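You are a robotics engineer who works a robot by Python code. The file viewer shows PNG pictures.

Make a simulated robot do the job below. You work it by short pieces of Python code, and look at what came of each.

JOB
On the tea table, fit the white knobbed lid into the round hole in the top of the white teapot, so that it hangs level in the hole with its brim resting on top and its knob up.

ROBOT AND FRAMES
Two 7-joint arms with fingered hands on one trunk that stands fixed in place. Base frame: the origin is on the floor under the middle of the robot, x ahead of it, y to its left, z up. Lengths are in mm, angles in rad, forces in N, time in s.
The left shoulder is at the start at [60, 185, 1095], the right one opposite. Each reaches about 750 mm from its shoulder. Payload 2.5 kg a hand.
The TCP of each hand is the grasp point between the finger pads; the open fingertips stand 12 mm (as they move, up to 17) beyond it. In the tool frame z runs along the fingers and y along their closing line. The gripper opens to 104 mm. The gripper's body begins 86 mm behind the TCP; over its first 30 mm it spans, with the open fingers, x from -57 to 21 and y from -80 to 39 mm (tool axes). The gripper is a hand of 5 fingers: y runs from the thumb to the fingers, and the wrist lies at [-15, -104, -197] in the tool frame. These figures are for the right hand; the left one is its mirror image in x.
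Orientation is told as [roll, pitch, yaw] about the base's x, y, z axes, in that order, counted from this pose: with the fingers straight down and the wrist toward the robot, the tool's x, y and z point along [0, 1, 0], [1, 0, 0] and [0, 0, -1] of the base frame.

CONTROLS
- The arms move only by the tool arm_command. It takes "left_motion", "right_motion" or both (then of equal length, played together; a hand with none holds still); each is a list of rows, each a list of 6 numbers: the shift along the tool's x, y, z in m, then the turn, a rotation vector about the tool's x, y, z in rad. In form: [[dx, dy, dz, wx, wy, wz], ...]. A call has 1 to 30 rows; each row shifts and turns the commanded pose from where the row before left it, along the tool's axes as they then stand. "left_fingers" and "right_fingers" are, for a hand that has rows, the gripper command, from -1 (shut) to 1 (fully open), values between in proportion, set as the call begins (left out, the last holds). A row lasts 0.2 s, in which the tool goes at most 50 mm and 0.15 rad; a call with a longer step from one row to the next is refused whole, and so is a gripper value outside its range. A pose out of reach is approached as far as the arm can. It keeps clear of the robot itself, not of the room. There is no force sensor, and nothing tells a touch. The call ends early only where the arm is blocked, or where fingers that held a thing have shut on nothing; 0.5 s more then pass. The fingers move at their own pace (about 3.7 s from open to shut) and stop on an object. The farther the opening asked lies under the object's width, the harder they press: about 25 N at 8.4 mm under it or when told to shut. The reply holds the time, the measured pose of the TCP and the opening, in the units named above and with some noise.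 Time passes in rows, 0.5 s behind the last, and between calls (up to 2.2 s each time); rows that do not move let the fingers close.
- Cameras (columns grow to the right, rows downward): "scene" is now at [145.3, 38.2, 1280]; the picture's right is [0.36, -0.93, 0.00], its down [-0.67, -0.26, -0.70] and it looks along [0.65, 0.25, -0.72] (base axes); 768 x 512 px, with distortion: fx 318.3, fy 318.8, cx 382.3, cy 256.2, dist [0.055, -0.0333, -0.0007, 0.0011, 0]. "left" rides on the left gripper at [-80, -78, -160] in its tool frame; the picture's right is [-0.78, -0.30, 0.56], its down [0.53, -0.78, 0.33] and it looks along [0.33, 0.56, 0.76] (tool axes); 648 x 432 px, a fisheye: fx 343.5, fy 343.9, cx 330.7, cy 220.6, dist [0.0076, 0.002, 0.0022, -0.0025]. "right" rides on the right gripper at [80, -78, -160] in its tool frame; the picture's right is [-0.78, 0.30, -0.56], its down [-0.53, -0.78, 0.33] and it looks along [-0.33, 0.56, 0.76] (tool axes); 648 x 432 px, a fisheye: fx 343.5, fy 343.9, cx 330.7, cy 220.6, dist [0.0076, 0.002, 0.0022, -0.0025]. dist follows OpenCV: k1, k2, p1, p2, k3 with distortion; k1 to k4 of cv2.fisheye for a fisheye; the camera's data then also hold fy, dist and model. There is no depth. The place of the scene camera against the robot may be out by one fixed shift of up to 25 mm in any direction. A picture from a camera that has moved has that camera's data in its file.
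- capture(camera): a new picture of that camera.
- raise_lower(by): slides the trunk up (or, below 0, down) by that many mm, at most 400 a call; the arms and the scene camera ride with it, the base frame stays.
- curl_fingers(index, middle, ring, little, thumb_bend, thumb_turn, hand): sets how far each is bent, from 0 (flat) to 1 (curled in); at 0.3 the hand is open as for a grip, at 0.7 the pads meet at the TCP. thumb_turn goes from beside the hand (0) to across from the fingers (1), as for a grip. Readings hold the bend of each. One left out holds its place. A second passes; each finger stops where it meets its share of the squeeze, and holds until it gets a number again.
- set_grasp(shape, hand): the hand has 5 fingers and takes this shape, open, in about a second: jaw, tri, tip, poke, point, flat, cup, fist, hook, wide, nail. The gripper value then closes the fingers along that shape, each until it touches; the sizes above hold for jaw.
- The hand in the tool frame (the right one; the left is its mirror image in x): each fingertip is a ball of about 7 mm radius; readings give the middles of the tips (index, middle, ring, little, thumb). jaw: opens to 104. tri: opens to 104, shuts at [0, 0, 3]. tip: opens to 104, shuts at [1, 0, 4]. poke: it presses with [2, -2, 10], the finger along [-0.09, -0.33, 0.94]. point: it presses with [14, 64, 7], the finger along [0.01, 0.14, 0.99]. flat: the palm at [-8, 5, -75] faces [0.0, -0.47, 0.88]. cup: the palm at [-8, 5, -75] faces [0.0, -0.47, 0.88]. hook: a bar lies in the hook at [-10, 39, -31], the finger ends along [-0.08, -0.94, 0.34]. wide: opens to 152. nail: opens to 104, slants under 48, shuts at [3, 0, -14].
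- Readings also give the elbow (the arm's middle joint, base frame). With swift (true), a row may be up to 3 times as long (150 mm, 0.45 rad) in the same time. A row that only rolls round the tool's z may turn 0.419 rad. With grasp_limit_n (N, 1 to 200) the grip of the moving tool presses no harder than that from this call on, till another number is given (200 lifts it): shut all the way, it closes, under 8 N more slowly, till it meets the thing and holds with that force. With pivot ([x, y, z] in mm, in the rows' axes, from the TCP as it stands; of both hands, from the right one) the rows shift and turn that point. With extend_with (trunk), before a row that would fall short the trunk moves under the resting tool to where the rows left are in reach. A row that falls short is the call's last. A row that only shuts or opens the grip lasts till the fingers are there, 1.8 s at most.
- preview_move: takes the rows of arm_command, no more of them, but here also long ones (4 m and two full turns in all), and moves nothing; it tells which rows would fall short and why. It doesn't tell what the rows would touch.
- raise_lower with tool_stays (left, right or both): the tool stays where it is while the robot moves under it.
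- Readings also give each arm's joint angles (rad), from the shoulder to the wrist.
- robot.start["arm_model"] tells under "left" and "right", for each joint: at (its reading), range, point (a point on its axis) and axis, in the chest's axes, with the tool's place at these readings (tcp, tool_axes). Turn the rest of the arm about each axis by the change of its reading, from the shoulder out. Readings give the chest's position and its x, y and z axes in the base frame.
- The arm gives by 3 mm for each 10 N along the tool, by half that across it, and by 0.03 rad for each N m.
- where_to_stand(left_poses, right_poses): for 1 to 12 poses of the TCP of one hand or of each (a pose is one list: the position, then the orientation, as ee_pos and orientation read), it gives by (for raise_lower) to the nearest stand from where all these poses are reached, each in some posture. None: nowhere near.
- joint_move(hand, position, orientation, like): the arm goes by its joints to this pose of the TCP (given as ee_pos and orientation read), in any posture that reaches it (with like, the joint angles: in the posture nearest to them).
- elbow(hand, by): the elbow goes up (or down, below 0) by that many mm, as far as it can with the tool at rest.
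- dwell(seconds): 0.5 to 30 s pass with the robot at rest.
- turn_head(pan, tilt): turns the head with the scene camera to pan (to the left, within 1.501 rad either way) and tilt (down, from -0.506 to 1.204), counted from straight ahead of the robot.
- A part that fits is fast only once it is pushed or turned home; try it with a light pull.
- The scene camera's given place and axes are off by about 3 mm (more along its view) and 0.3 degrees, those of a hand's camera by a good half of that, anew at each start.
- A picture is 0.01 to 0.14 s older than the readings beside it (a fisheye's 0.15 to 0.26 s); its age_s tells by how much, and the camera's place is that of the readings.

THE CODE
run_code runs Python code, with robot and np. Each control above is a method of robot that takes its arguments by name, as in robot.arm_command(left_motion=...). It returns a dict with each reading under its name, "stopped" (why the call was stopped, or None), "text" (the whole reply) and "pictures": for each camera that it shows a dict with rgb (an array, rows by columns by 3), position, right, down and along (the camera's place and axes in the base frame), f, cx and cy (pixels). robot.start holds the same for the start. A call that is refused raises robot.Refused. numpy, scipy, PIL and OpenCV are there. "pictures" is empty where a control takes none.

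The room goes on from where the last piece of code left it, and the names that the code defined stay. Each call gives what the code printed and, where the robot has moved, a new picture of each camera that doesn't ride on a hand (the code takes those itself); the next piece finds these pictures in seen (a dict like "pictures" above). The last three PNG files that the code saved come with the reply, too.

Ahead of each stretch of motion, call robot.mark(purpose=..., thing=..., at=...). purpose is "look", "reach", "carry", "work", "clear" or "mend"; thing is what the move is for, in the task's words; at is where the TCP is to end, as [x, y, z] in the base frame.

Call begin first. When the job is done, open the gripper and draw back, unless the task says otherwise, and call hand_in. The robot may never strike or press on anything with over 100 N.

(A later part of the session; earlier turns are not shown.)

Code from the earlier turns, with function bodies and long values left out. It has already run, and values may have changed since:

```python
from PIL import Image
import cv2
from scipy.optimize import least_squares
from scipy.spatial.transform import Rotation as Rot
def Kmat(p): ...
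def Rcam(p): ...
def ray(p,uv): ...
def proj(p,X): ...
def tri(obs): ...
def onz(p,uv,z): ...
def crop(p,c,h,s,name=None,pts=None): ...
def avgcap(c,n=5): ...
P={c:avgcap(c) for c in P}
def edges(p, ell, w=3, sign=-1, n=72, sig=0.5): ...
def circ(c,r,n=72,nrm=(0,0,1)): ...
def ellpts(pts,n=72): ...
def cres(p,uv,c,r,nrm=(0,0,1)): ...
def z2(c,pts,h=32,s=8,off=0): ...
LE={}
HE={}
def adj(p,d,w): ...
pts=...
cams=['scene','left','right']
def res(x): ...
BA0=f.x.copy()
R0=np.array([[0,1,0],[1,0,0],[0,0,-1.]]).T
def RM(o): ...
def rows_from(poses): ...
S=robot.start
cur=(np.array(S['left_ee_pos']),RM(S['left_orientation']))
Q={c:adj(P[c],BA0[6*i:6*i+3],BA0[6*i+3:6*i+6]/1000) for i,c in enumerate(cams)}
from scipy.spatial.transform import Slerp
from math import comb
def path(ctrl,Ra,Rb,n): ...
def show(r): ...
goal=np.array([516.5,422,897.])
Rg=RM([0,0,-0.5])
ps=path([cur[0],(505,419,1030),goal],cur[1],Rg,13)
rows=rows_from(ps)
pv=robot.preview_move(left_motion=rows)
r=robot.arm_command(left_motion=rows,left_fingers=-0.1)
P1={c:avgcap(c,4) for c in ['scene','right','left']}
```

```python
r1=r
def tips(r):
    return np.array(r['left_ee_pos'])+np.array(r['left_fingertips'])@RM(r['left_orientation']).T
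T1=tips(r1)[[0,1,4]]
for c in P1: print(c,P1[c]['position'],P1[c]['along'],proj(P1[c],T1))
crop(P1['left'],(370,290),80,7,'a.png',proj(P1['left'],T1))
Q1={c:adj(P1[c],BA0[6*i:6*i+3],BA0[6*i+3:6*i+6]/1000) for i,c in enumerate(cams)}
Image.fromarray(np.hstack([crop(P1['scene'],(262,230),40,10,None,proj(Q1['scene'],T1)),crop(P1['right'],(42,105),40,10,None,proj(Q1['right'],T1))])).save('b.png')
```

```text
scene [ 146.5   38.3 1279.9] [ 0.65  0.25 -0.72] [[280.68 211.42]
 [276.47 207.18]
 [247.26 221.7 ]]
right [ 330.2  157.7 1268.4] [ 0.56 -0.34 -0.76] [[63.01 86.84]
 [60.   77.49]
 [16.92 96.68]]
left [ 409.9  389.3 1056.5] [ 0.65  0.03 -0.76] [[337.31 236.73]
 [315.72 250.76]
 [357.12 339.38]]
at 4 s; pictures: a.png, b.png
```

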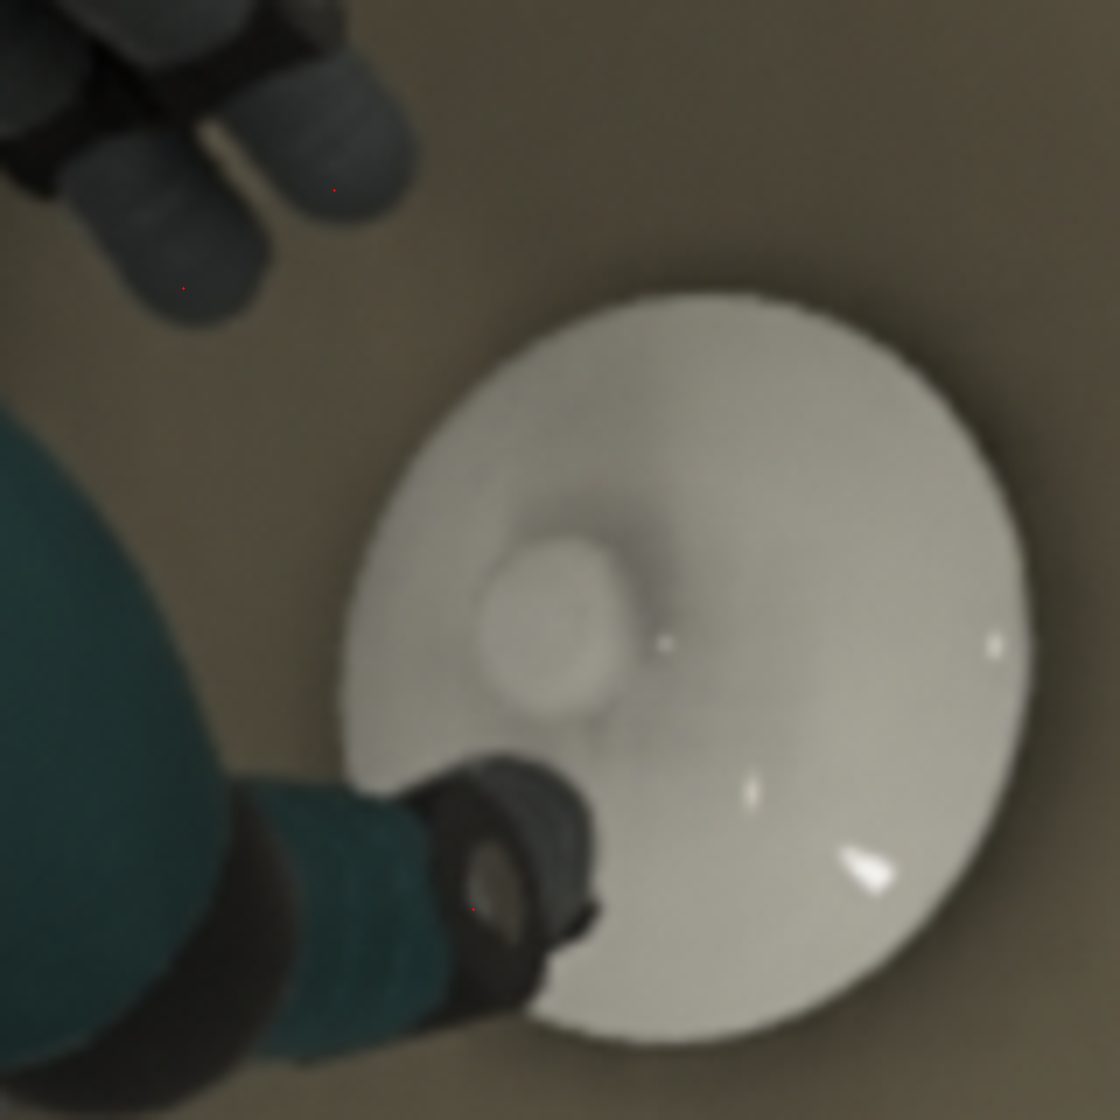

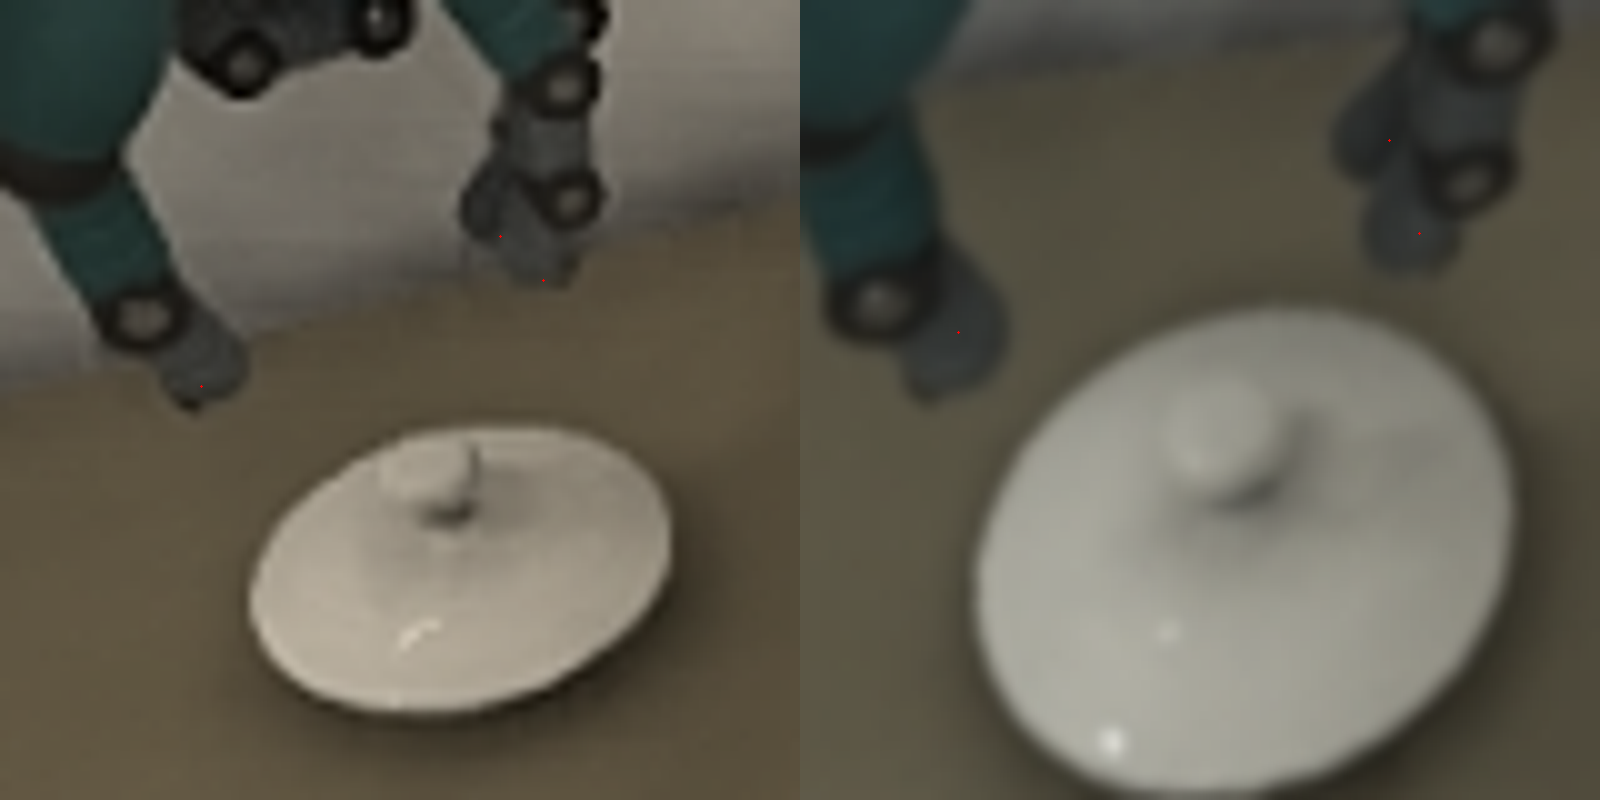

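```python
rr=robot.capture(camera='left');print(rr.keys(),rr['text'][:400])
l1=z2((370,290),[(340,700),(430,440),(705,292),(930,380),(1032,660),(920,925),(680,1045),(540,1018)],80,7)
e,s=edges(P1['left'],ellpts(l1,120),2.5)
m=(s>6)&~((e[:,0]<367)&(e[:,1]>318));LE1=e[m][::1];print(m.sum())
def adjc(p,d,w):
    C=Rcam(p).T
    return adj(p,C@d,C@w)
def z1(c,q,h,s,off=0): return np.array(z2(c,q,h,s,off))
FT={'left':z1((370,290),[(345,155),(197,256),(505,850)],80,7),
    'scene':z1((262,230),[(540,250),(497,210),(203,362)],40,10),
    'right':z1((42,105),[(1410,228),(1378,138),(952,340)],40,10,800)}
FW={'left':np.array([1.5,1.5,4]),'scene':np.array([.8,1,1.2]),'right':np.array([1,1.2,1.5])}
pts1={'knob':z1((370,290),[(541,626)],80,7)[0],'corner':(289,166.5)}
def cams_of(x):
    ad=lambda p,i: adjc(p,x[6*i:6*i+3],x[6*i+3:6*i+6]/1000)
    return {c:ad(P[c],i) for i,c in enumerate(cams)},{c:ad(P1[c],i) for i,c in enumerate(cams)}
def res(x):
    Q,Q1=cams_of(x)
    r=[x[0:3]/14,x[3:6]/4,x[6:9]/1.8,x[9:12]/3,x[12:15]/1.8,x[15:18]/3]
    y=x[18:]
    for c in cams:
        r.append(cres(Q[c],LE[c],y[0:3],y[3])/3); r.append(cres(Q[c],HE[c],y[4:7],y[7])/2.5)
        for j,k in enumerate(pts): r.append((proj(Q[c],y[8+3*j:11+3*j])-pts[k][c])/0.8)
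        r.append(((proj(Q1[c],T1)-FT[c])/FW[c][:,None]).ravel())
    r.append(cres(Q1['left'],LE1,y[0:3],y[3])/2.5)
    r.append((proj(Q1['left'],y[8:11])-pts1['knob'])/1.0); r.append((proj(Q1['left'],y[11:14])-pts1['corner'])/1.5)
    return np.concatenate(r)
f=least_squares(res,np.r_[np.zeros(18),BA0[18:]])
print(f.x[:18].reshape(3,6));print(f.x[18:26].reshape(2,4));print(f.x[26:].reshape(-1,3));print(np.std(f.fun))
print(np.sqrt(np.diag(np.linalg.inv(f.jac.T@f.jac)))[18:])
BA1=f.x.copy();Q,Q1=cams_of(BA1)
for c in cams: print(c,(proj(Q1[c],T1)-FT[c]).ravel(),np.std(cres(Q[c],LE[c],BA1[18:21],BA1[21])),np.mean(cres(Q[c],LE[c],BA1[18:21],BA1[21])))
g=least_squares(lambda x:cres(Q1['left'],LE1,[x[0],x[1],BA1[20]],x[2],[x[3],x[4],1]),[518,423,41,0,0]);print(g.x,np.std(g.fun))
print('in tool',(BA1[18:21]-r1['left_ee_pos'])@RM(r1['left_orientation']),(BA1[26:29]-r1['left_ee_pos'])@RM(r1['left_orientation']))
```

```text
dict_keys(['stopped', 'text', 'taken', 'pictures']) taken
102
[[ 7.02 -9.02  3.46 -1.4   3.1  -1.18]
 [-1.43  2.33  0.28 -4.76  2.05  1.83]
 [ 0.79 -0.57 -0.02 -0.25 -1.09  0.87]]
[[524.85 432.43 811.51  42.96]
 [325.37 160.76 917.25  38.51]]
[[524.25 432.25 841.14]
 [728.56 378.22 800.49]
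 [231.11 237.98 915.99]]
0.21052053774980295
[1.   0.86 1.81 0.3  0.81 0.96 2.45 0.36 1.66 1.23 2.84 3.59 1.45 3.52 1.03 0.88 2.82]
scene [-0.17  0.65 -0.05  0.31 -0.39 -0.07] 0.5031042947883329 0.02891321224787882
left [ 0.13 -0.45 -0.38 -0.67 -2.3   2.75] 0.44703109799465873 0.11919491338785981
right [ 0.21  0.23  0.4  -0.12 -0.01 -1.05] 0.3176745125554162 0.14737836838525245
[524.69 432.34  42.79   0.    -0.  ] 0.11234706948114175
in tool [11.66  2.48 85.32] [11.28  2.07 55.69]
at 4 s; pictures: none, as the robot has not moved
```

```python
ax=BA1[18:20]
def ring(z,r,n=40): return circ([ax[0],ax[1],z],r,n)
X=np.vstack([ring(841,7),ring(836,9.3),ring(824,5.5,24),ring(811.5,43,90)])
Ps=avgcap('scene',10);Pr=avgcap('right',10);Pl=avgcap('left',10)
def enh(p):
    q=dict(p);q['rgb']=np.clip((p['rgb'].astype(float)-90)*2.2,0,255).astype(np.uint8);return q
top=np.hstack([crop(enh(P['scene']),(266,241),12,20),crop(enh(Pr),(45,111),15,16),crop(enh(Pl),(373,299),30,8)])
bot=np.hstack([crop(enh(P['scene']),(266,241),12,20,None,proj(Q['scene'],X)),crop(enh(Pr),(45,111),15,16,None,proj(Q1['right'],X)),crop(enh(Pl),(373,299),30,8,None,proj(Q1['left'],X))])
Image.fromarray(np.vstack([top,bot])).save('a.png')
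```

```text
at 4 s; pictures: a.png
```

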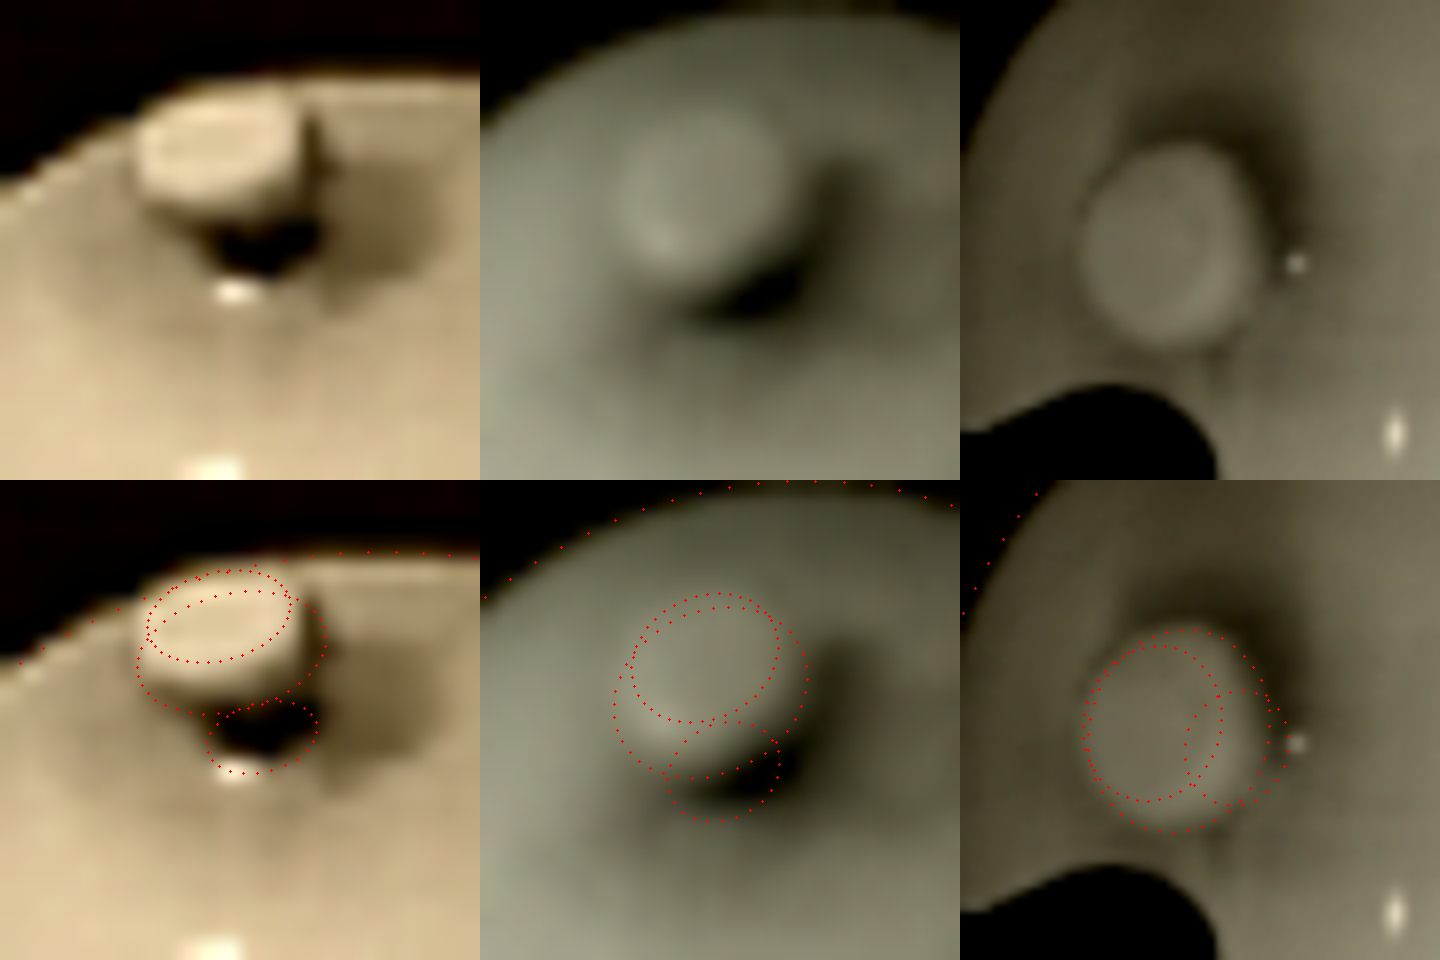

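```python
p0=np.array([516.7,422.9,896.8]);goal=np.array([524.3,432.2,838.5])
ps=path([p0,(524.3,432.2,875),(524.3,432.2,860),goal],Rg,Rg,6)
robot.mark(purpose='reach',thing='white knobbed lid',at=goal.tolist())
r=robot.arm_command(left_motion=rows_from(ps),left_fingers=-0.3);show(r);r2=r
P2={c:avgcap(c,4) for c in ['scene','right','left']}
def AD(p,c,x=None):
    x=BA1 if x is None else x;i=cams.index(c);return adjc(p,x[6*i:6*i+3],x[6*i+3:6*i+6]/1000)
def views(PP,r,name='a.png',extra=None,hs=(32,40,80)):
    T=tips(r)[[0,1,4]]
    if extra is not None: T=np.vstack([T,extra])
    c0=np.array(r['left_ee_pos'])-[0,0,15];out=[]
    for c,h in zip(['scene','right','left'],hs):
        q=AD(PP[c],c);a=crop(PP[c],proj(q,c0),h,int(round(320/h)),None,proj(q,T));out.append(cv2.resize(a,(640,640)))
    Image.fromarray(np.hstack(out)).save(name)
views(P2,r2)
```

```text
t 6.1
stopped None
left_ee_pos [519.2, 428.6, 855.7]
left_orientation [0.003, -0.001, -0.501]
left_opening 34.7
left_bend [0.56, 0.56, 0.95, 0.96, 0.57, 1.0]
left_fingertips [[-9.6, 24.6, 4.7], [8.3, 23.9, 4.1], [24.9, -6.5, -55.2], [35.8, -8.5, -61.9], [-0.1, -25.8, 3.1]]
left_joint angles [-1.126, 2.136, 0.49, 0.984, 2.841, -0.784, -1.164]
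left_elbow [205.5, 406.8, 1142.9]
chest position [5.3, 2.2, 1095.4]
right_ee_pos [406.3, 75.6, 1109.0]
at 6 s; pictures: scene, a.png
```

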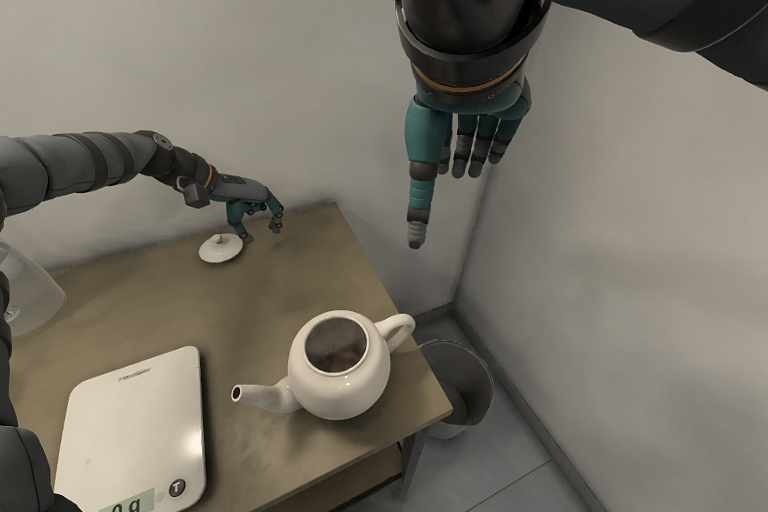

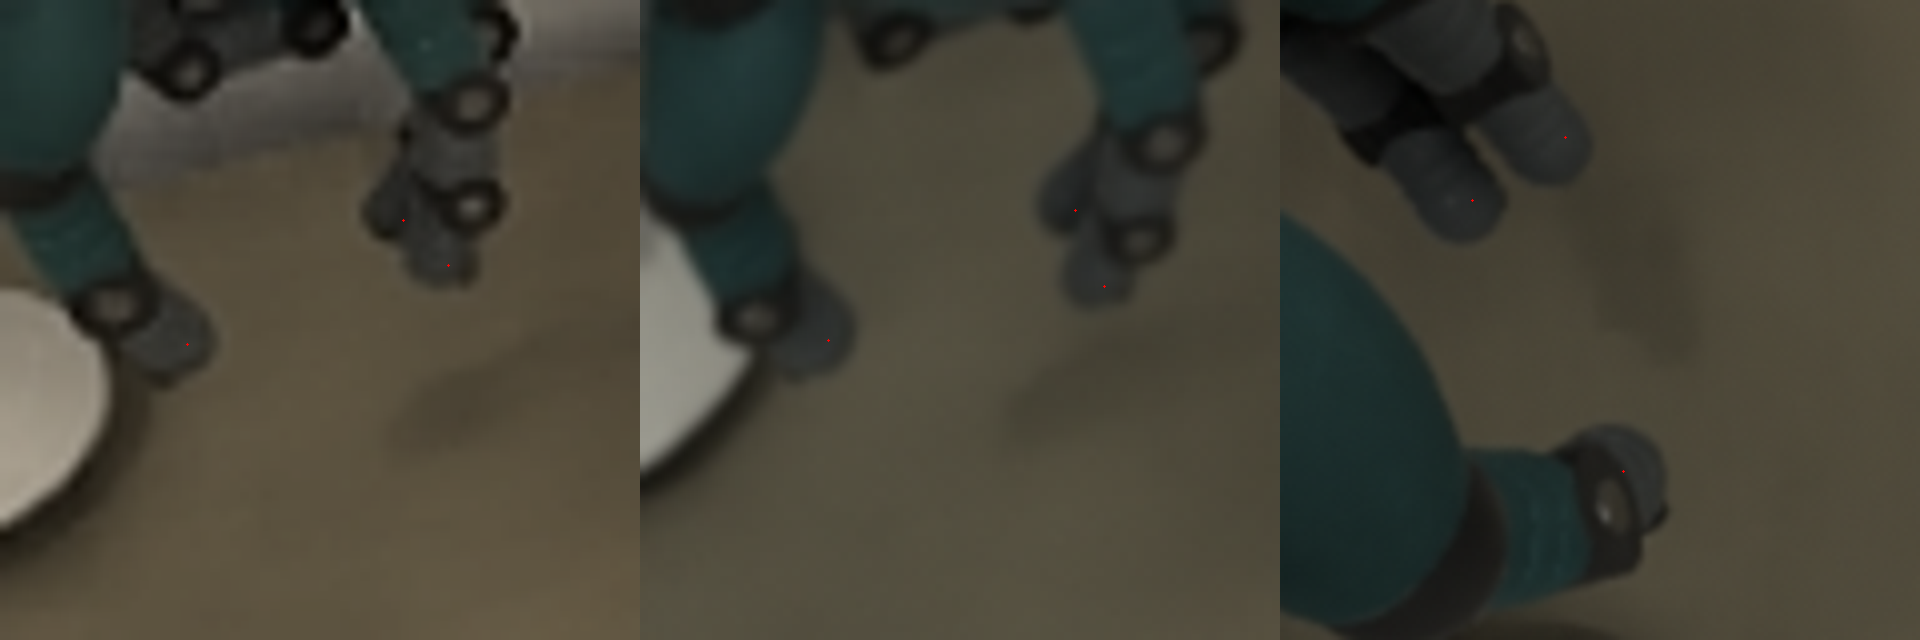

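```python
print(r2['text'])
for c in ['left','right']:
    im=Image.fromarray(P2[c]['rgb']); im.resize((im.width*2,im.height*2),Image.LANCZOS).save(c+'1.png')
Ps=avgcap('scene',6)
crop(Ps,(235,235),60,8,'a.png')
```

```text
t: 6.1
left_ee_pos: [519.2, 428.6, 855.7]
left_orientation: [0.003, -0.001, -0.501]
left_opening: 34.7
left_shape: tri
left_bend: [0.56, 0.56, 0.95, 0.96, 0.57, 1.0]
left_fingertips: [[-9.6, 24.6, 4.7], [8.3, 23.9, 4.1], [24.9, -6.5, -55.2], [35.8, -8.5, -61.9], [-0.1, -25.8, 3.1]]
left_joint angles: [-1.126, 2.136, 0.49, 0.984, 2.841, -0.784, -1.164]
left_elbow: [205.5, 406.8, 1142.9]
left hand out of reach, approached as far as the arm can: row 5 (row 5: joint 1, 5 at its end (1 is at the shoulder); short by 12.0 mm and 0.0 rad)
right_ee_pos: [406.3, 75.6, 1109.0]
right_orientation: [-0.002, 0.002, -0.001]
right_opening: 103.7
right_shape: jaw
right_bend: [0.3, 0.3, 0.3, 0.3, 0.3, 0.97]
right_fingertips: [[6.0, 58.0, 3.1], [-10.7, 59.4, 4.6], [-27.6, 59.0, 0.0], [-43.2, 57.3, -19.6], [-0.3, -59.0, 2.2]]
right_joint angles: [2.121, 0.086, -1.363, 1.567, -1.67, 1.77, -1.679]
right_elbow: [288.6, -187.4, 1240.5]
left joints allow a turn about the tool's z of: [0.0, -0.698]
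trunk travel left (down, up): [-650.0, 200.0]
chest position: [5.3, 2.2, 1095.4]
chest axes: [[1.0, 0.0, -0.0038], [0.0, 1.0, -0.0024], [0.0038, 0.0024, 1.0]]
head pan, tilt: [0.367, 0.798]
at 6 s; pictures: left1.png, right1.png, a.png
```

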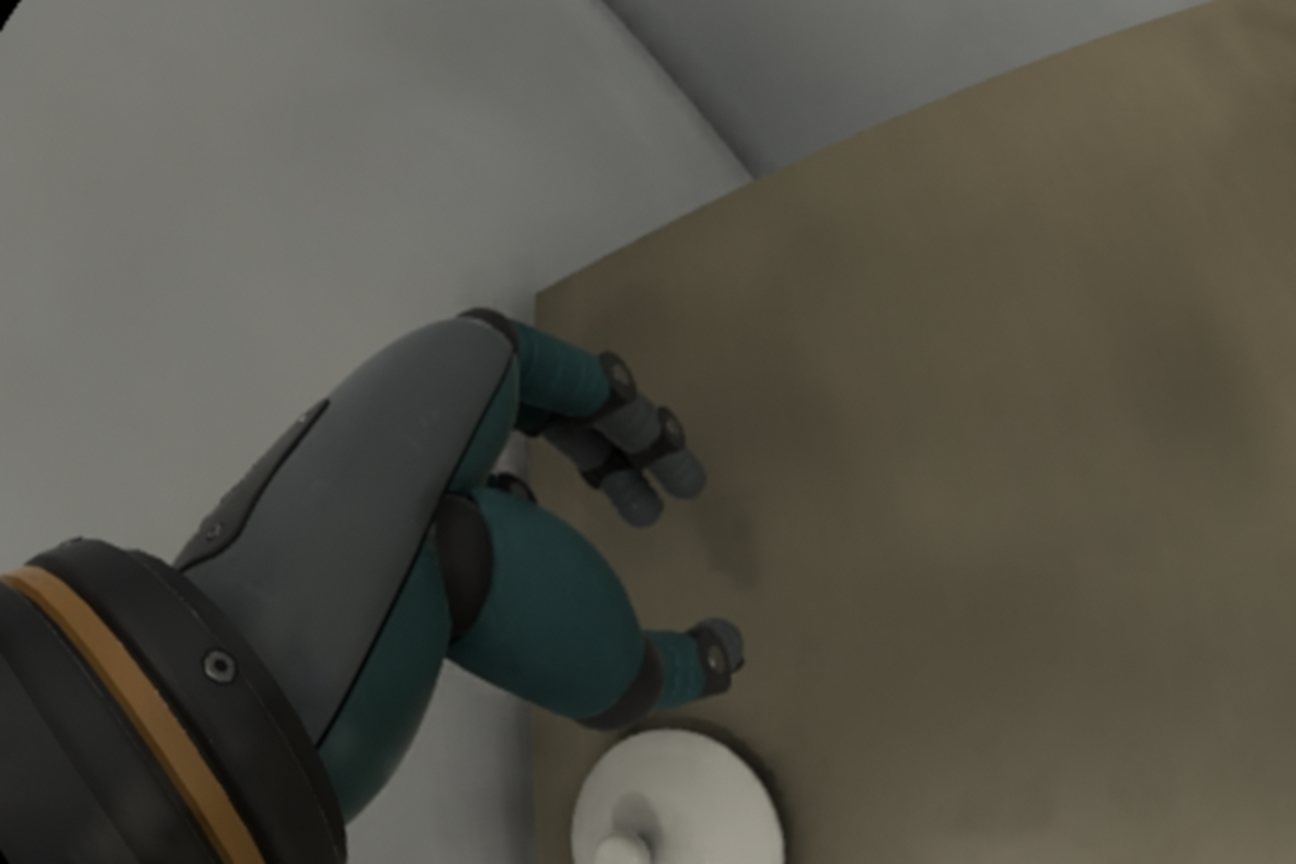

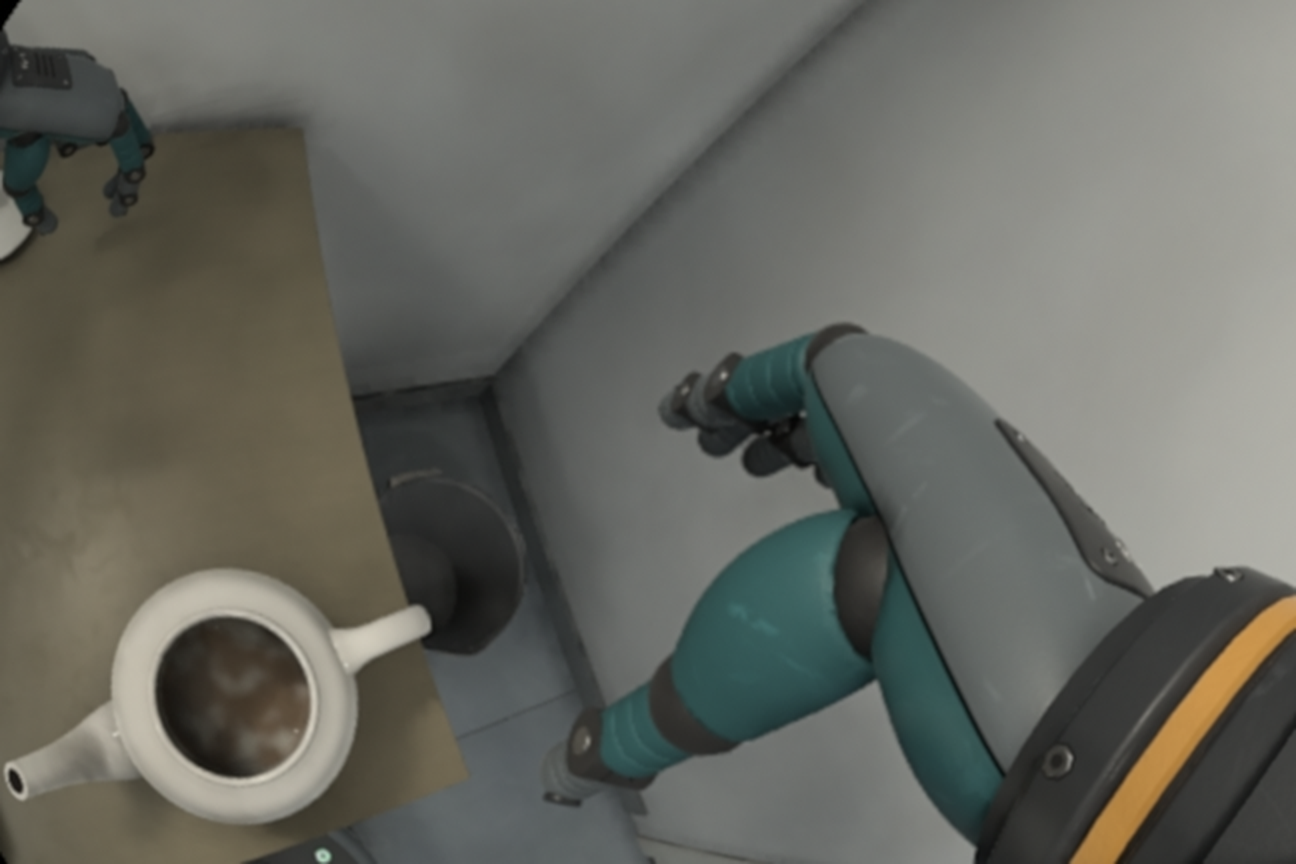

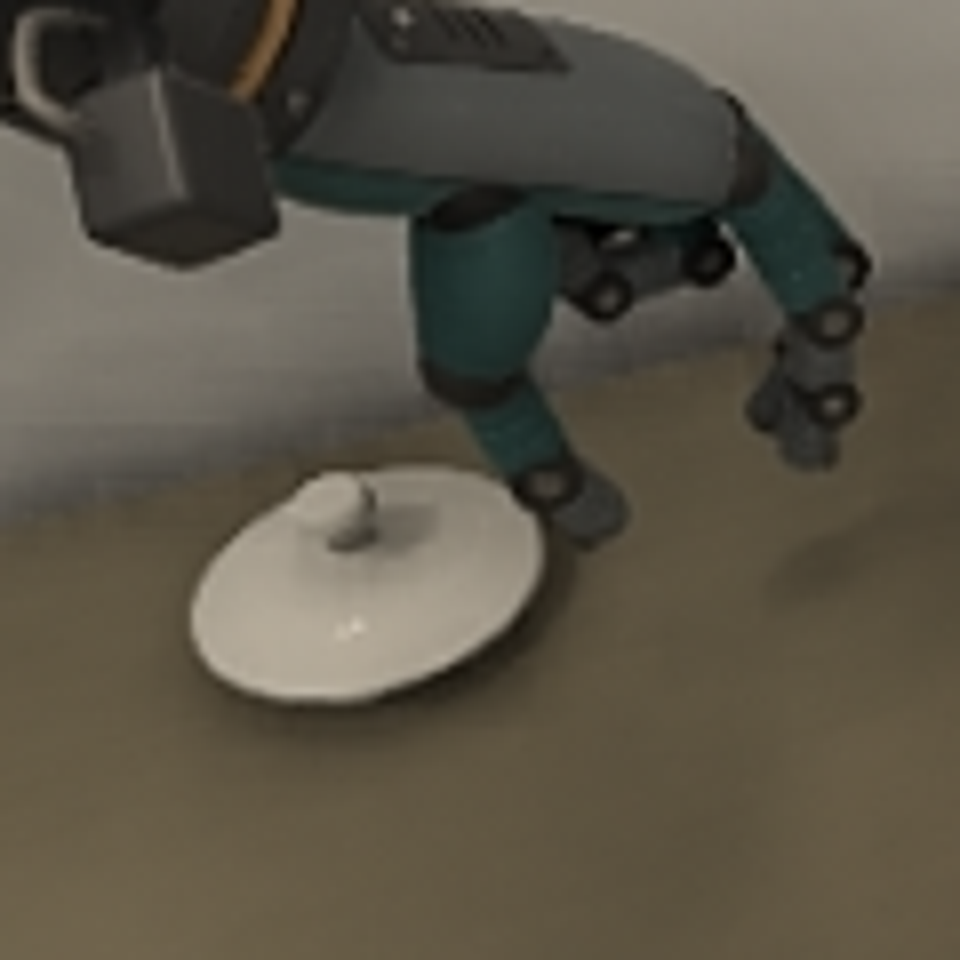

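```python
Q2={c:AD(P2[c],c) for c in cams}
ls=z2((235,235),[(190,615),(260,515),(440,465),(545,555),(470,655),(320,702),(225,680)],60,8)
e,s=edges(Ps,ellpts(ls),2.5);LE2s=e[s>6]
g=least_squares(lambda x:cres(Q2['scene'],LE2s,[x[0],x[1],811.5],x[2]),[470,500,43],loss='soft_l1');print('scene',g.x,np.std(g.fun))
e,s=edges(P2['left'],proj(Q2['left'],circ([g.x[0],g.x[1],811.5],43,120)),6);LE2l=e[s>8];print(len(LE2l))
g2=least_squares(lambda x:cres(Q2['left'],LE2l,[x[0],x[1],811.5],x[2]),[470,500,43],loss='soft_l1');print('left',g2.x,np.std(g2.fun))
g3=least_squares(lambda x:np.r_[cres(Q2['left'],LE2l,x[:3],x[3]),cres(Q2['scene'],LE2s,x[:3],x[3])],[470,500,811,43],loss='soft_l1');print('both',g3.x,np.std(g3.fun))
AM=robot.start['arm_model']['left'];lim=np.array(AM['range'])
def fk(q,r=r2):
    R=np.eye(3);t=np.zeros(3);J=[]
    for i in range(7):
        pt=np.array(AM['point'][i]);a=np.array(AM['axis'][i]);a=a/np.linalg.norm(a)
        J.append(R@pt+t)
        Ri=Rot.from_rotvec(a*(q[i]-AM['at'][i])).as_matrix()
        t=t+R@(pt-Ri@pt);R=R@Ri
    C=np.array(r['chest axes']).T;c=np.array(r['chest position'])
    return C@(R@np.array(AM['tcp'])+t)+c,C@R@np.array(AM['tool_axes']).T,np.array(J)@C.T+c
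q2=np.array(r2['left_joint angles']);print(fk(q2))
def ik(p,Rm,q0,ez):
    def f(q):
        a,b,J=fk(q);return np.r_[a-p,300*Rot.from_matrix(Rm.T@b).as_rotvec(),0.05*(J[3][2]-ez)]
    s=least_squares(f,q0);return s.x,np.linalg.norm(s.fun[:6])
for nm,p,yaws in [('here',(519,429,856),[-.5]),('lid',(g2.x[0],g2.x[1],838),[-.5,0,.4]),('pot',(325,161,945),[-.8,-1.1])]:
  for yw in yaws:
    q=q2.copy() if nm!='pot' else np.array(AM['at'])
    for ez in [1140,1100,1060,1020,980]:
        q,e=ik(np.array(p,float),RM([0,0,yw]),q,ez);print(nm,yw,ez,q,round(e,1),fk(q)[2][3],'margin',np.round(np.min(np.r_[q-lim[:,0],lim[:,1]-q]),2))
```

```text
scene [486.69 521.21  43.11] 1.0484120774874084
64
left [486.85 521.13  43.27] 0.14987575873278622
both [486.75 521.05 811.62  43.2 ] 0.772061207053367
(array([517.39, 427.29, 858.06]), array([[ 0.48,  0.88,  0.  ],
       [ 0.88, -0.48,  0.  ],
       [ 0.  ,  0.  , -1.  ]]), array([[  62.2 ,  124.5 , 1095.29],
       [  62.17,  184.7 , 1095.26],
       [ 101.36,  253.04, 1113.96],
       [ 207.48,  407.64, 1144.87],
       [ 279.39,  445.48, 1123.5 ],
       [ 432.31,  490.19, 1055.16],
       [ 461.5 ,  474.36, 1011.28]]))
here -0.5 1140 [-1.16  2.13  0.54  0.95  2.82 -0.8  -1.16] 0.0 [ 209.33  407.45 1140.  ] margin -0.01
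here -0.5 1100 [-1.48  2.01  1.22  0.95  2.28 -0.92 -0.93] 0.0 [ 193.18  421.54 1100.  ] margin -0.33
here -0.5 1060 [-1.9   2.01  1.95  0.95  1.87 -1.08 -0.82] 0.0 [ 188.84  421.32 1060.  ] margin -0.75
here -0.5 1020 [-2.2   2.13  2.59  0.95  1.49 -1.28 -0.8 ] 0.0 [ 195.26  408.07 1020.  ] margin -1.04
here -0.5 980 [-2.3   2.39  3.21  0.95  0.97 -1.54 -0.89] 0.0 [221.89 370.37 980.  ] margin -1.14
lid -0.5 1140 [-1.56  2.28 -0.01  0.25  3.81 -1.25 -1.56] 2.0 [ 237.19  390.41 1077.33] margin -0.95
lid -0.5 1100 [-1.59  2.27  0.03  0.21  3.79 -1.27 -1.54] 1.6 [ 236.86  390.11 1071.56] margin -0.93
lid -0.5 1060 [-1.64  2.27  0.14  0.14  3.72 -1.29 -1.52] 1.5 [ 236.45  389.38 1063.52] margin -0.85
lid -0.5 1020 [-1.68  2.28  0.1   0.09  3.78 -1.32 -1.5 ] 1.7 [ 235.82  388.59 1055.93] margin -0.92
lid -0.5 980 [-1.71  2.28  0.11  0.05  3.79 -1.33 -1.49] 2.1 [ 235.26  387.98 1050.67] margin -0.92
lid 0 1140 [-1.04  2.01  0.33  1.01  2.72 -0.55 -0.77] 0.0 [ 176.73  425.85 1140.  ] margin 0.11
lid 0 1100 [-1.41  1.85  1.06  1.01  2.11 -0.7  -0.5 ] 0.0 [ 154.76  439.03 1100.  ] margin -0.26
lid 0 1060 [-2.06  1.85  2.02  1.01  1.72 -0.87 -0.41] 0.0 [ 146.88  439.37 1060.  ] margin -0.91
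lid 0 1020 [-2.43  1.98  2.71  1.01  1.39 -1.06 -0.41] 0.0 [ 150.46  429.27 1020.  ] margin -1.28
lid 0 980 [-2.52  2.19  3.2   1.01  1.01 -1.28 -0.51] 0.0 [170.07 404.57 980.  ] margin -1.36
lid 0.4 1140 [-0.97  1.94  0.42  1.24  1.72 -0.5   0.41] 0.0 [ 159.52  433.29 1140.  ] margin 0.18
lid 0.4 1100 [-1.4   1.81  1.11  1.24  1.45 -0.69  0.42] 0.0 [ 142.65  443.11 1100.  ] margin -0.25
lid 0.4 1060 [-2.14  1.81  2.07  1.24  1.25 -0.87  0.36] 0.0 [ 135.41  442.91 1060.  ] margin -0.99
lid 0.4 1020 [-2.53  1.94  2.7   1.24  1.06 -1.03  0.27] 0.0 [ 136.68  433.81 1020.  ] margin -1.38
lid 0.4 980 [-2.64  2.12  3.08  1.24  0.84 -1.2   0.14] 0.0 [148.25 413.99 980.  ] margin -1.49
pot -0.8 1140 [-3.66  1.39  3.85  2.45  1.66 -0.93  0.23] 0.0 [ 105.68  448.12 1140.  ] margin -2.51
pot -0.8 1100 [-4.71  1.45  4.95  2.45  1.61 -1.09  0.24] 0.0 [ 114.36  450.28 1100.  ] margin -3.56
pot -0.8 1060 [-5.46  1.35  5.76  2.45  1.56 -1.26  0.25] 0.0 [ 125.16  445.6  1060.  ] margin -4.31
pot -0.8 1020 [-5.67  1.19  6.04  2.45  1.51 -1.44  0.24] 0.0 [ 138.29  433.35 1020.  ] margin -4.52
pot -0.8 980 [-5.74  1.01  6.18  2.45  1.46 -1.63  0.22] 0.0 [154.32 411.66 980.  ] margin -4.59
pot -1.1 1140 [-3.81  1.37  3.95  2.32  1.94 -0.93 -0.26] 0.0 [ 114.88  446.44 1140.  ] margin -2.65
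pot -1.1 1100 [-4.7   1.42  4.91  2.32  1.84 -1.09 -0.2 ] 0.0 [ 122.37  448.59 1100.  ] margin -3.54
pot -1.1 1060 [-5.39  1.33  5.67  2.32  1.77 -1.25 -0.16] 0.0 [ 132.17  443.81 1060.  ] margin -4.24
pot -1.1 1020 [-5.62  1.17  5.98  2.32  1.69 -1.43 -0.13] 0.0 [ 144.53  431.35 1020.  ] margin -4.47
pot -1.1 980 [-5.71  0.99  6.15  2.32  1.62 -1.62 -0.12] 0.0 [160.13 409.21 980.  ] margin -4.56
at 6 s; pictures: none, as the robot has not moved
```

```python
print(tri([(Q['scene'],(453,302)),(Q['right'],(247,188))]))
# room corner (vertical line) from several views
obs=[(Q['scene'],(453,302)),(Q['scene'],(489,180)),(Q['right'],(247,188)),(Q['right'],(432,2)),(Q['left'],(478,120)),(Q['left'],(425,2)),(Q2['left'],(377,89)),(Q2['left'],(302,2)),(Q1['left'],(395,116))]
A=[];b=[]
for p,uv in obs:
    d=ray(p,uv)[:2];n=np.array([-d[1],d[0]])/np.linalg.norm(d);A.append(n);b.append(n@p['position'][:2])
cn=np.linalg.lstsq(np.array(A),np.array(b),rcond=None)[0];print('corner',cn,np.array(A)@cn-b)
e0=onz(Q2['left'],(267.5,147),800);e1=onz(Q2['left'],(267,428),800);d=(e1-e0)[:2];d/=np.linalg.norm(d);nw=np.array([d[1],-d[0]])
lid=np.array([486.6,521.0]);print(e0,e1,nw,'edge',nw@(e0[:2]-lid),'wall',nw@(cn-lid))
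print(tips(r2));print(robot.preview_move(left_motion=[[0,0,-0.001,0,0,0]])['text'])
p0=np.array([519.2,428.6,855.7]);goal=np.r_[lid,838.5]
for yw in [0.1,0.25,0.4]:
    ps=path([p0,(516,432,905),(486.6,521,915),(486.6,521,885),goal],Rg,RM([0,0,yw]),11)
    print(yw,robot.preview_move(left_motion=rows_from(ps))['text'])
    more=[ps[-1],((484,516,880),RM([0,0,yw])),((440,400,960),RM([0,0,yw-.35])),((370,250,985),RM([0,0,-.6])),((325,161,980),RM([0,0,-.95])),((325,161,942),RM([0,0,-.95])),((325,175,1000),RM([0,0,-.95]))]
    print('   ',robot.preview_move(left_motion=rows_from(ps)+rows_from(more))['text'])
print(np.array([p for p,_ in ps]))
```

```text
(array([1102.74,   36.16,   64.52]), [array([ 0.4, -0.2]), array([-0.5,  0.1])])
corner [1099.07   35.71] [-2.01  3.82  0.34  1.2  -5.42 -1.74  1.74 -1.08  3.3 ]
[729.35 379.15 800.  ] [533.75 579.77 800.  ] [0.72 0.7 ] edge 74.78759355192555 wall 99.75704221492786
[[536.18 408.37 851.  ]
 [544.16 424.41 851.65]
 [525.33 453.44 910.97]
 [528.8  463.95 917.7 ]
 [496.53 440.91 852.57]]
every row is in reach
left fingertips at the last pose, as now bent (base frame): [[538.0, 410.0, 852.0], [546.0, 425.0, 852.0], [526.0, 455.0, 911.0], [530.0, 465.0, 918.0], [497.0, 442.0, 853.0]]
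0.1 every row is in reach
left fingertips at the last pose, as now bent (base frame): [[513.0, 516.0, 834.0], [511.0, 533.0, 834.0], [478.0, 546.0, 893.0], [476.0, 557.0, 900.0], [462.0, 520.0, 835.0]]
    every row is in reach
left fingertips at the last pose, as now bent (base frame): [[333.0, 150.0, 994.0], [347.0, 160.0, 994.0], [342.0, 196.0, 1053.0], [350.0, 203.0, 1060.0], [311.0, 197.0, 995.0]]
0.25 every row is in reach
left fingertips at the last pose, as now bent (base frame): [[514.0, 520.0, 834.0], [510.0, 536.0, 834.0], [474.0, 545.0, 893.0], [470.0, 555.0, 900.0], [462.0, 516.0, 835.0]]
    every row is in reach
left fingertips at the last pose, as now bent (base frame): [[333.0, 150.0, 994.0], [347.0, 160.0, 994.0], [342.0, 196.0, 1053.0], [350.0, 203.0, 1060.0], [311.0, 197.0, 995.0]]
0.4 every row is in reach
left fingertips at the last pose, as now bent (base frame): [[514.0, 524.0, 834.0], [507.0, 540.0, 834.0], [471.0, 543.0, 893.0], [466.0, 552.0, 900.0], [463.0, 512.0, 835.0]]
    every row is in reach
left fingertips at the last pose, as now bent (base frame): [[333.0, 150.0, 994.0], [347.0, 160.0, 994.0], [342.0, 196.0, 1053.0], [350.0, 203.0, 1060.0], [311.0, 197.0, 995.0]]
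[[519.2  428.6  855.7 ]
 [518.94 428.97 858.92]
 [517.69 431.64 867.91]
 [514.49 439.88 879.88]
 [509.12 454.78 890.6 ]
 [502.26 474.55 896.86]
 [494.97 496.   895.75]
 [489.27 512.98 883.85]
 [487.07 519.59 866.12]
 [486.64 520.88 851.24]
 [486.6  521.   841.75]
 [486.6  521.   838.5 ]]
at 6 s; pictures: scene
```

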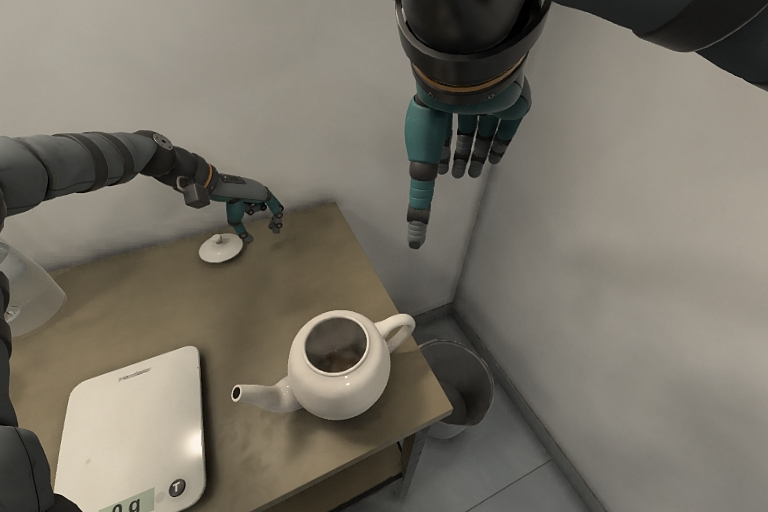

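```python
p0=np.array([519.9,429.4,855.6]);Rh=RM([0,0,0.25])
ps=path([p0,(516,432,905),(486.6,521,915),(486.6,521,885),goal],Rg,Rh,11)
robot.mark(purpose='reach',thing='white knobbed lid',at=goal.tolist())
r=robot.arm_command(left_motion=rows_from(ps));print(r['text']);r3=r
P3={c:avgcap(c,4) for c in ['scene','left']}
def views(PP,r,name='a.png',extra=None,hs={'scene':32,'right':80,'left':107}):
    T=tips(r)[[0,1,4]]
    if extra is not None: T=np.vstack([T,extra])
    c0=np.array(r['left_ee_pos'])-[0,0,15];out=[]
    for c in PP:
        h=hs[c];q=AD(PP[c],c);a=crop(PP[c],proj(q,c0),h,int(round(320/h)),None,proj(q,T));out.append(cv2.resize(a,(640,640)))
    Image.fromarray(np.hstack(out)).save(name)
ax=lid
views(P3,r3,extra=np.vstack([ring(841,7,20),ring(811.5,43,60)]))
```

```text
t: 8.7
left_ee_pos: [486.7, 523.1, 838.7]
left_orientation: [0.0, -0.002, 0.253]
left_opening: 34.7
left_shape: tri
left_bend: [0.56, 0.56, 0.95, 0.96, 0.57, 1.0]
left_fingertips: [[-9.6, 24.6, 4.7], [8.3, 23.9, 4.1], [24.9, -6.5, -55.2], [35.8, -8.5, -61.9], [-0.1, -25.8, 3.1]]
left_joint angles: [-0.869, 2.065, 0.113, 1.197, 2.384, -0.36, -0.176]
left_elbow: [172.2, 420.0, 1163.6]
right_ee_pos: [406.5, 75.5, 1109.0]
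right_orientation: [-0.002, 0.002, -0.001]
right_opening: 103.7
right_shape: jaw
right_bend: [0.3, 0.3, 0.3, 0.3, 0.3, 0.97]
right_fingertips: [[6.0, 58.0, 3.1], [-10.7, 59.4, 4.6], [-27.6, 59.0, 0.0], [-43.2, 57.3, -19.6], [-0.3, -59.0, 2.2]]
right_joint angles: [2.119, 0.087, -1.363, 1.569, -1.672, 1.768, -1.679]
right_elbow: [288.6, -187.4, 1240.5]
left joints allow a turn about the tool's z of: [0.349, -0.524]
trunk travel left (down, up): [-650.0, 200.0]
chest position: [5.3, 2.3, 1095.7]
chest axes: [[1.0, 0.0, -0.0037], [0.0, 1.0, -0.0025], [0.0037, 0.0025, 1.0]]
head pan, tilt: [0.367, 0.798]
at 9 s; pictures: scene, a.png
```

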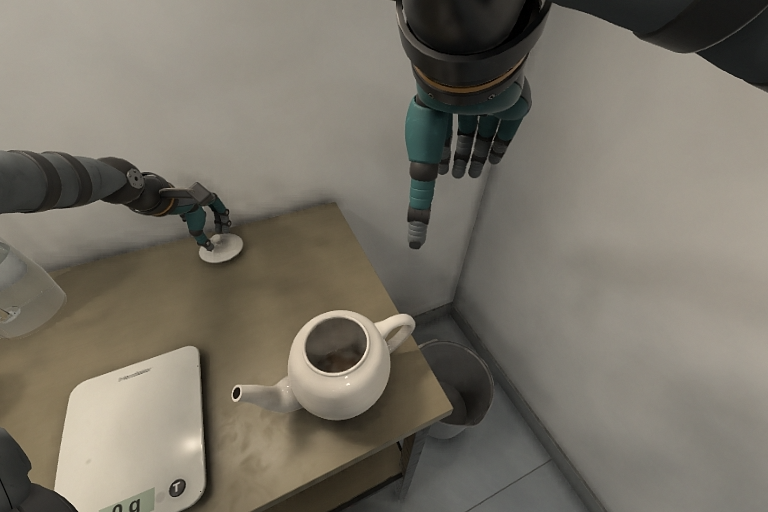

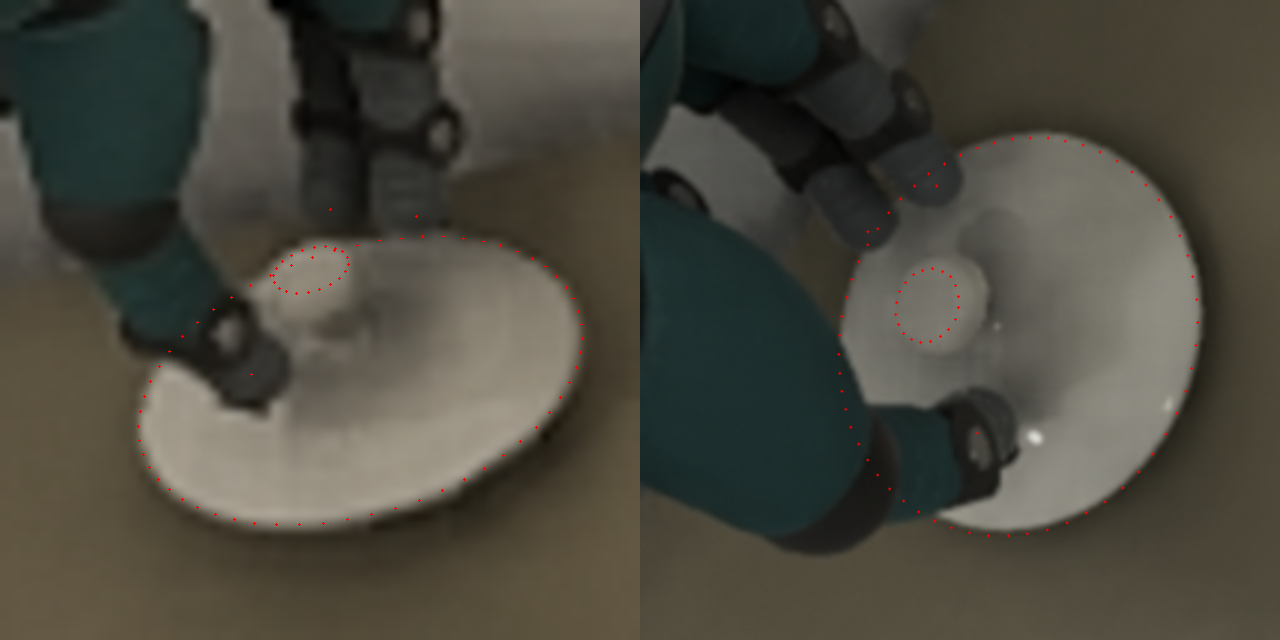

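```python
def camtool(p,r):
    Rm=RM(r['left_orientation']);q=dict(p);q['position']=(p['position']-r['left_ee_pos'])@Rm
    for k in ['right','down','along']: q[k]=p[k]@Rm
    return q
CT=[camtool(AD(p['left'],'left'),rr_) for p,rr_ in [(P,S),(P1,r1),(P2,r2),(P3,r3)]]
for c in CT: print(c['position'],np.round(c['along']*1000),np.round(c['right']*1000))
CTm=dict(CT[0])
for k in ['position','right','down','along']: CTm[k]=np.mean([c[k] for c in CT],0)
def lid_in_tool(p,x0=(0,0,27,0,0),w=5,thr=8,name=None,rad=43.0):
    q=dict(CTm);q['rgb']=p['rgb'];x=np.array(x0,float)
    for ww in (w,2):
        e,s=edges(q,proj(q,circ(x[:3],rad,150,[x[3],x[4],1])),ww)
        m=(s>thr)&~((e[:,0]<345)&(e[:,1]>290))&~((e[:,0]<355)&(e[:,1]<275));e=e[m]
        g=least_squares(lambda x:cres(q,e,x[:3],rad,[x[3],x[4],1]),x,loss='cauchy',f_scale=.2);x=g.x
    if name: crop(q,(365,300),80,6,name,e)
    return x,np.std(g.fun),len(e)
print(lid_in_tool(P3['left'],name='a.png'))
```

```text
[ -77.52  -77.61 -160.33] [335. 552. 763.] [-776. -298.  556.]
[ -78.6   -78.43 -159.75] [335. 551. 764.] [-777. -298.  555.]
[ -76.01  -77.78 -160.22] [334. 550. 765.] [-777. -300.  554.]
[ -80.2   -77.54 -161.47] [337. 553. 762.] [-774. -298.  558.]
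(array([-1.14, -0.23, 29.28,  0.01,  0.  ]), np.float64(0.1037454514740588), 94)
at 9 s; pictures: a.png
```

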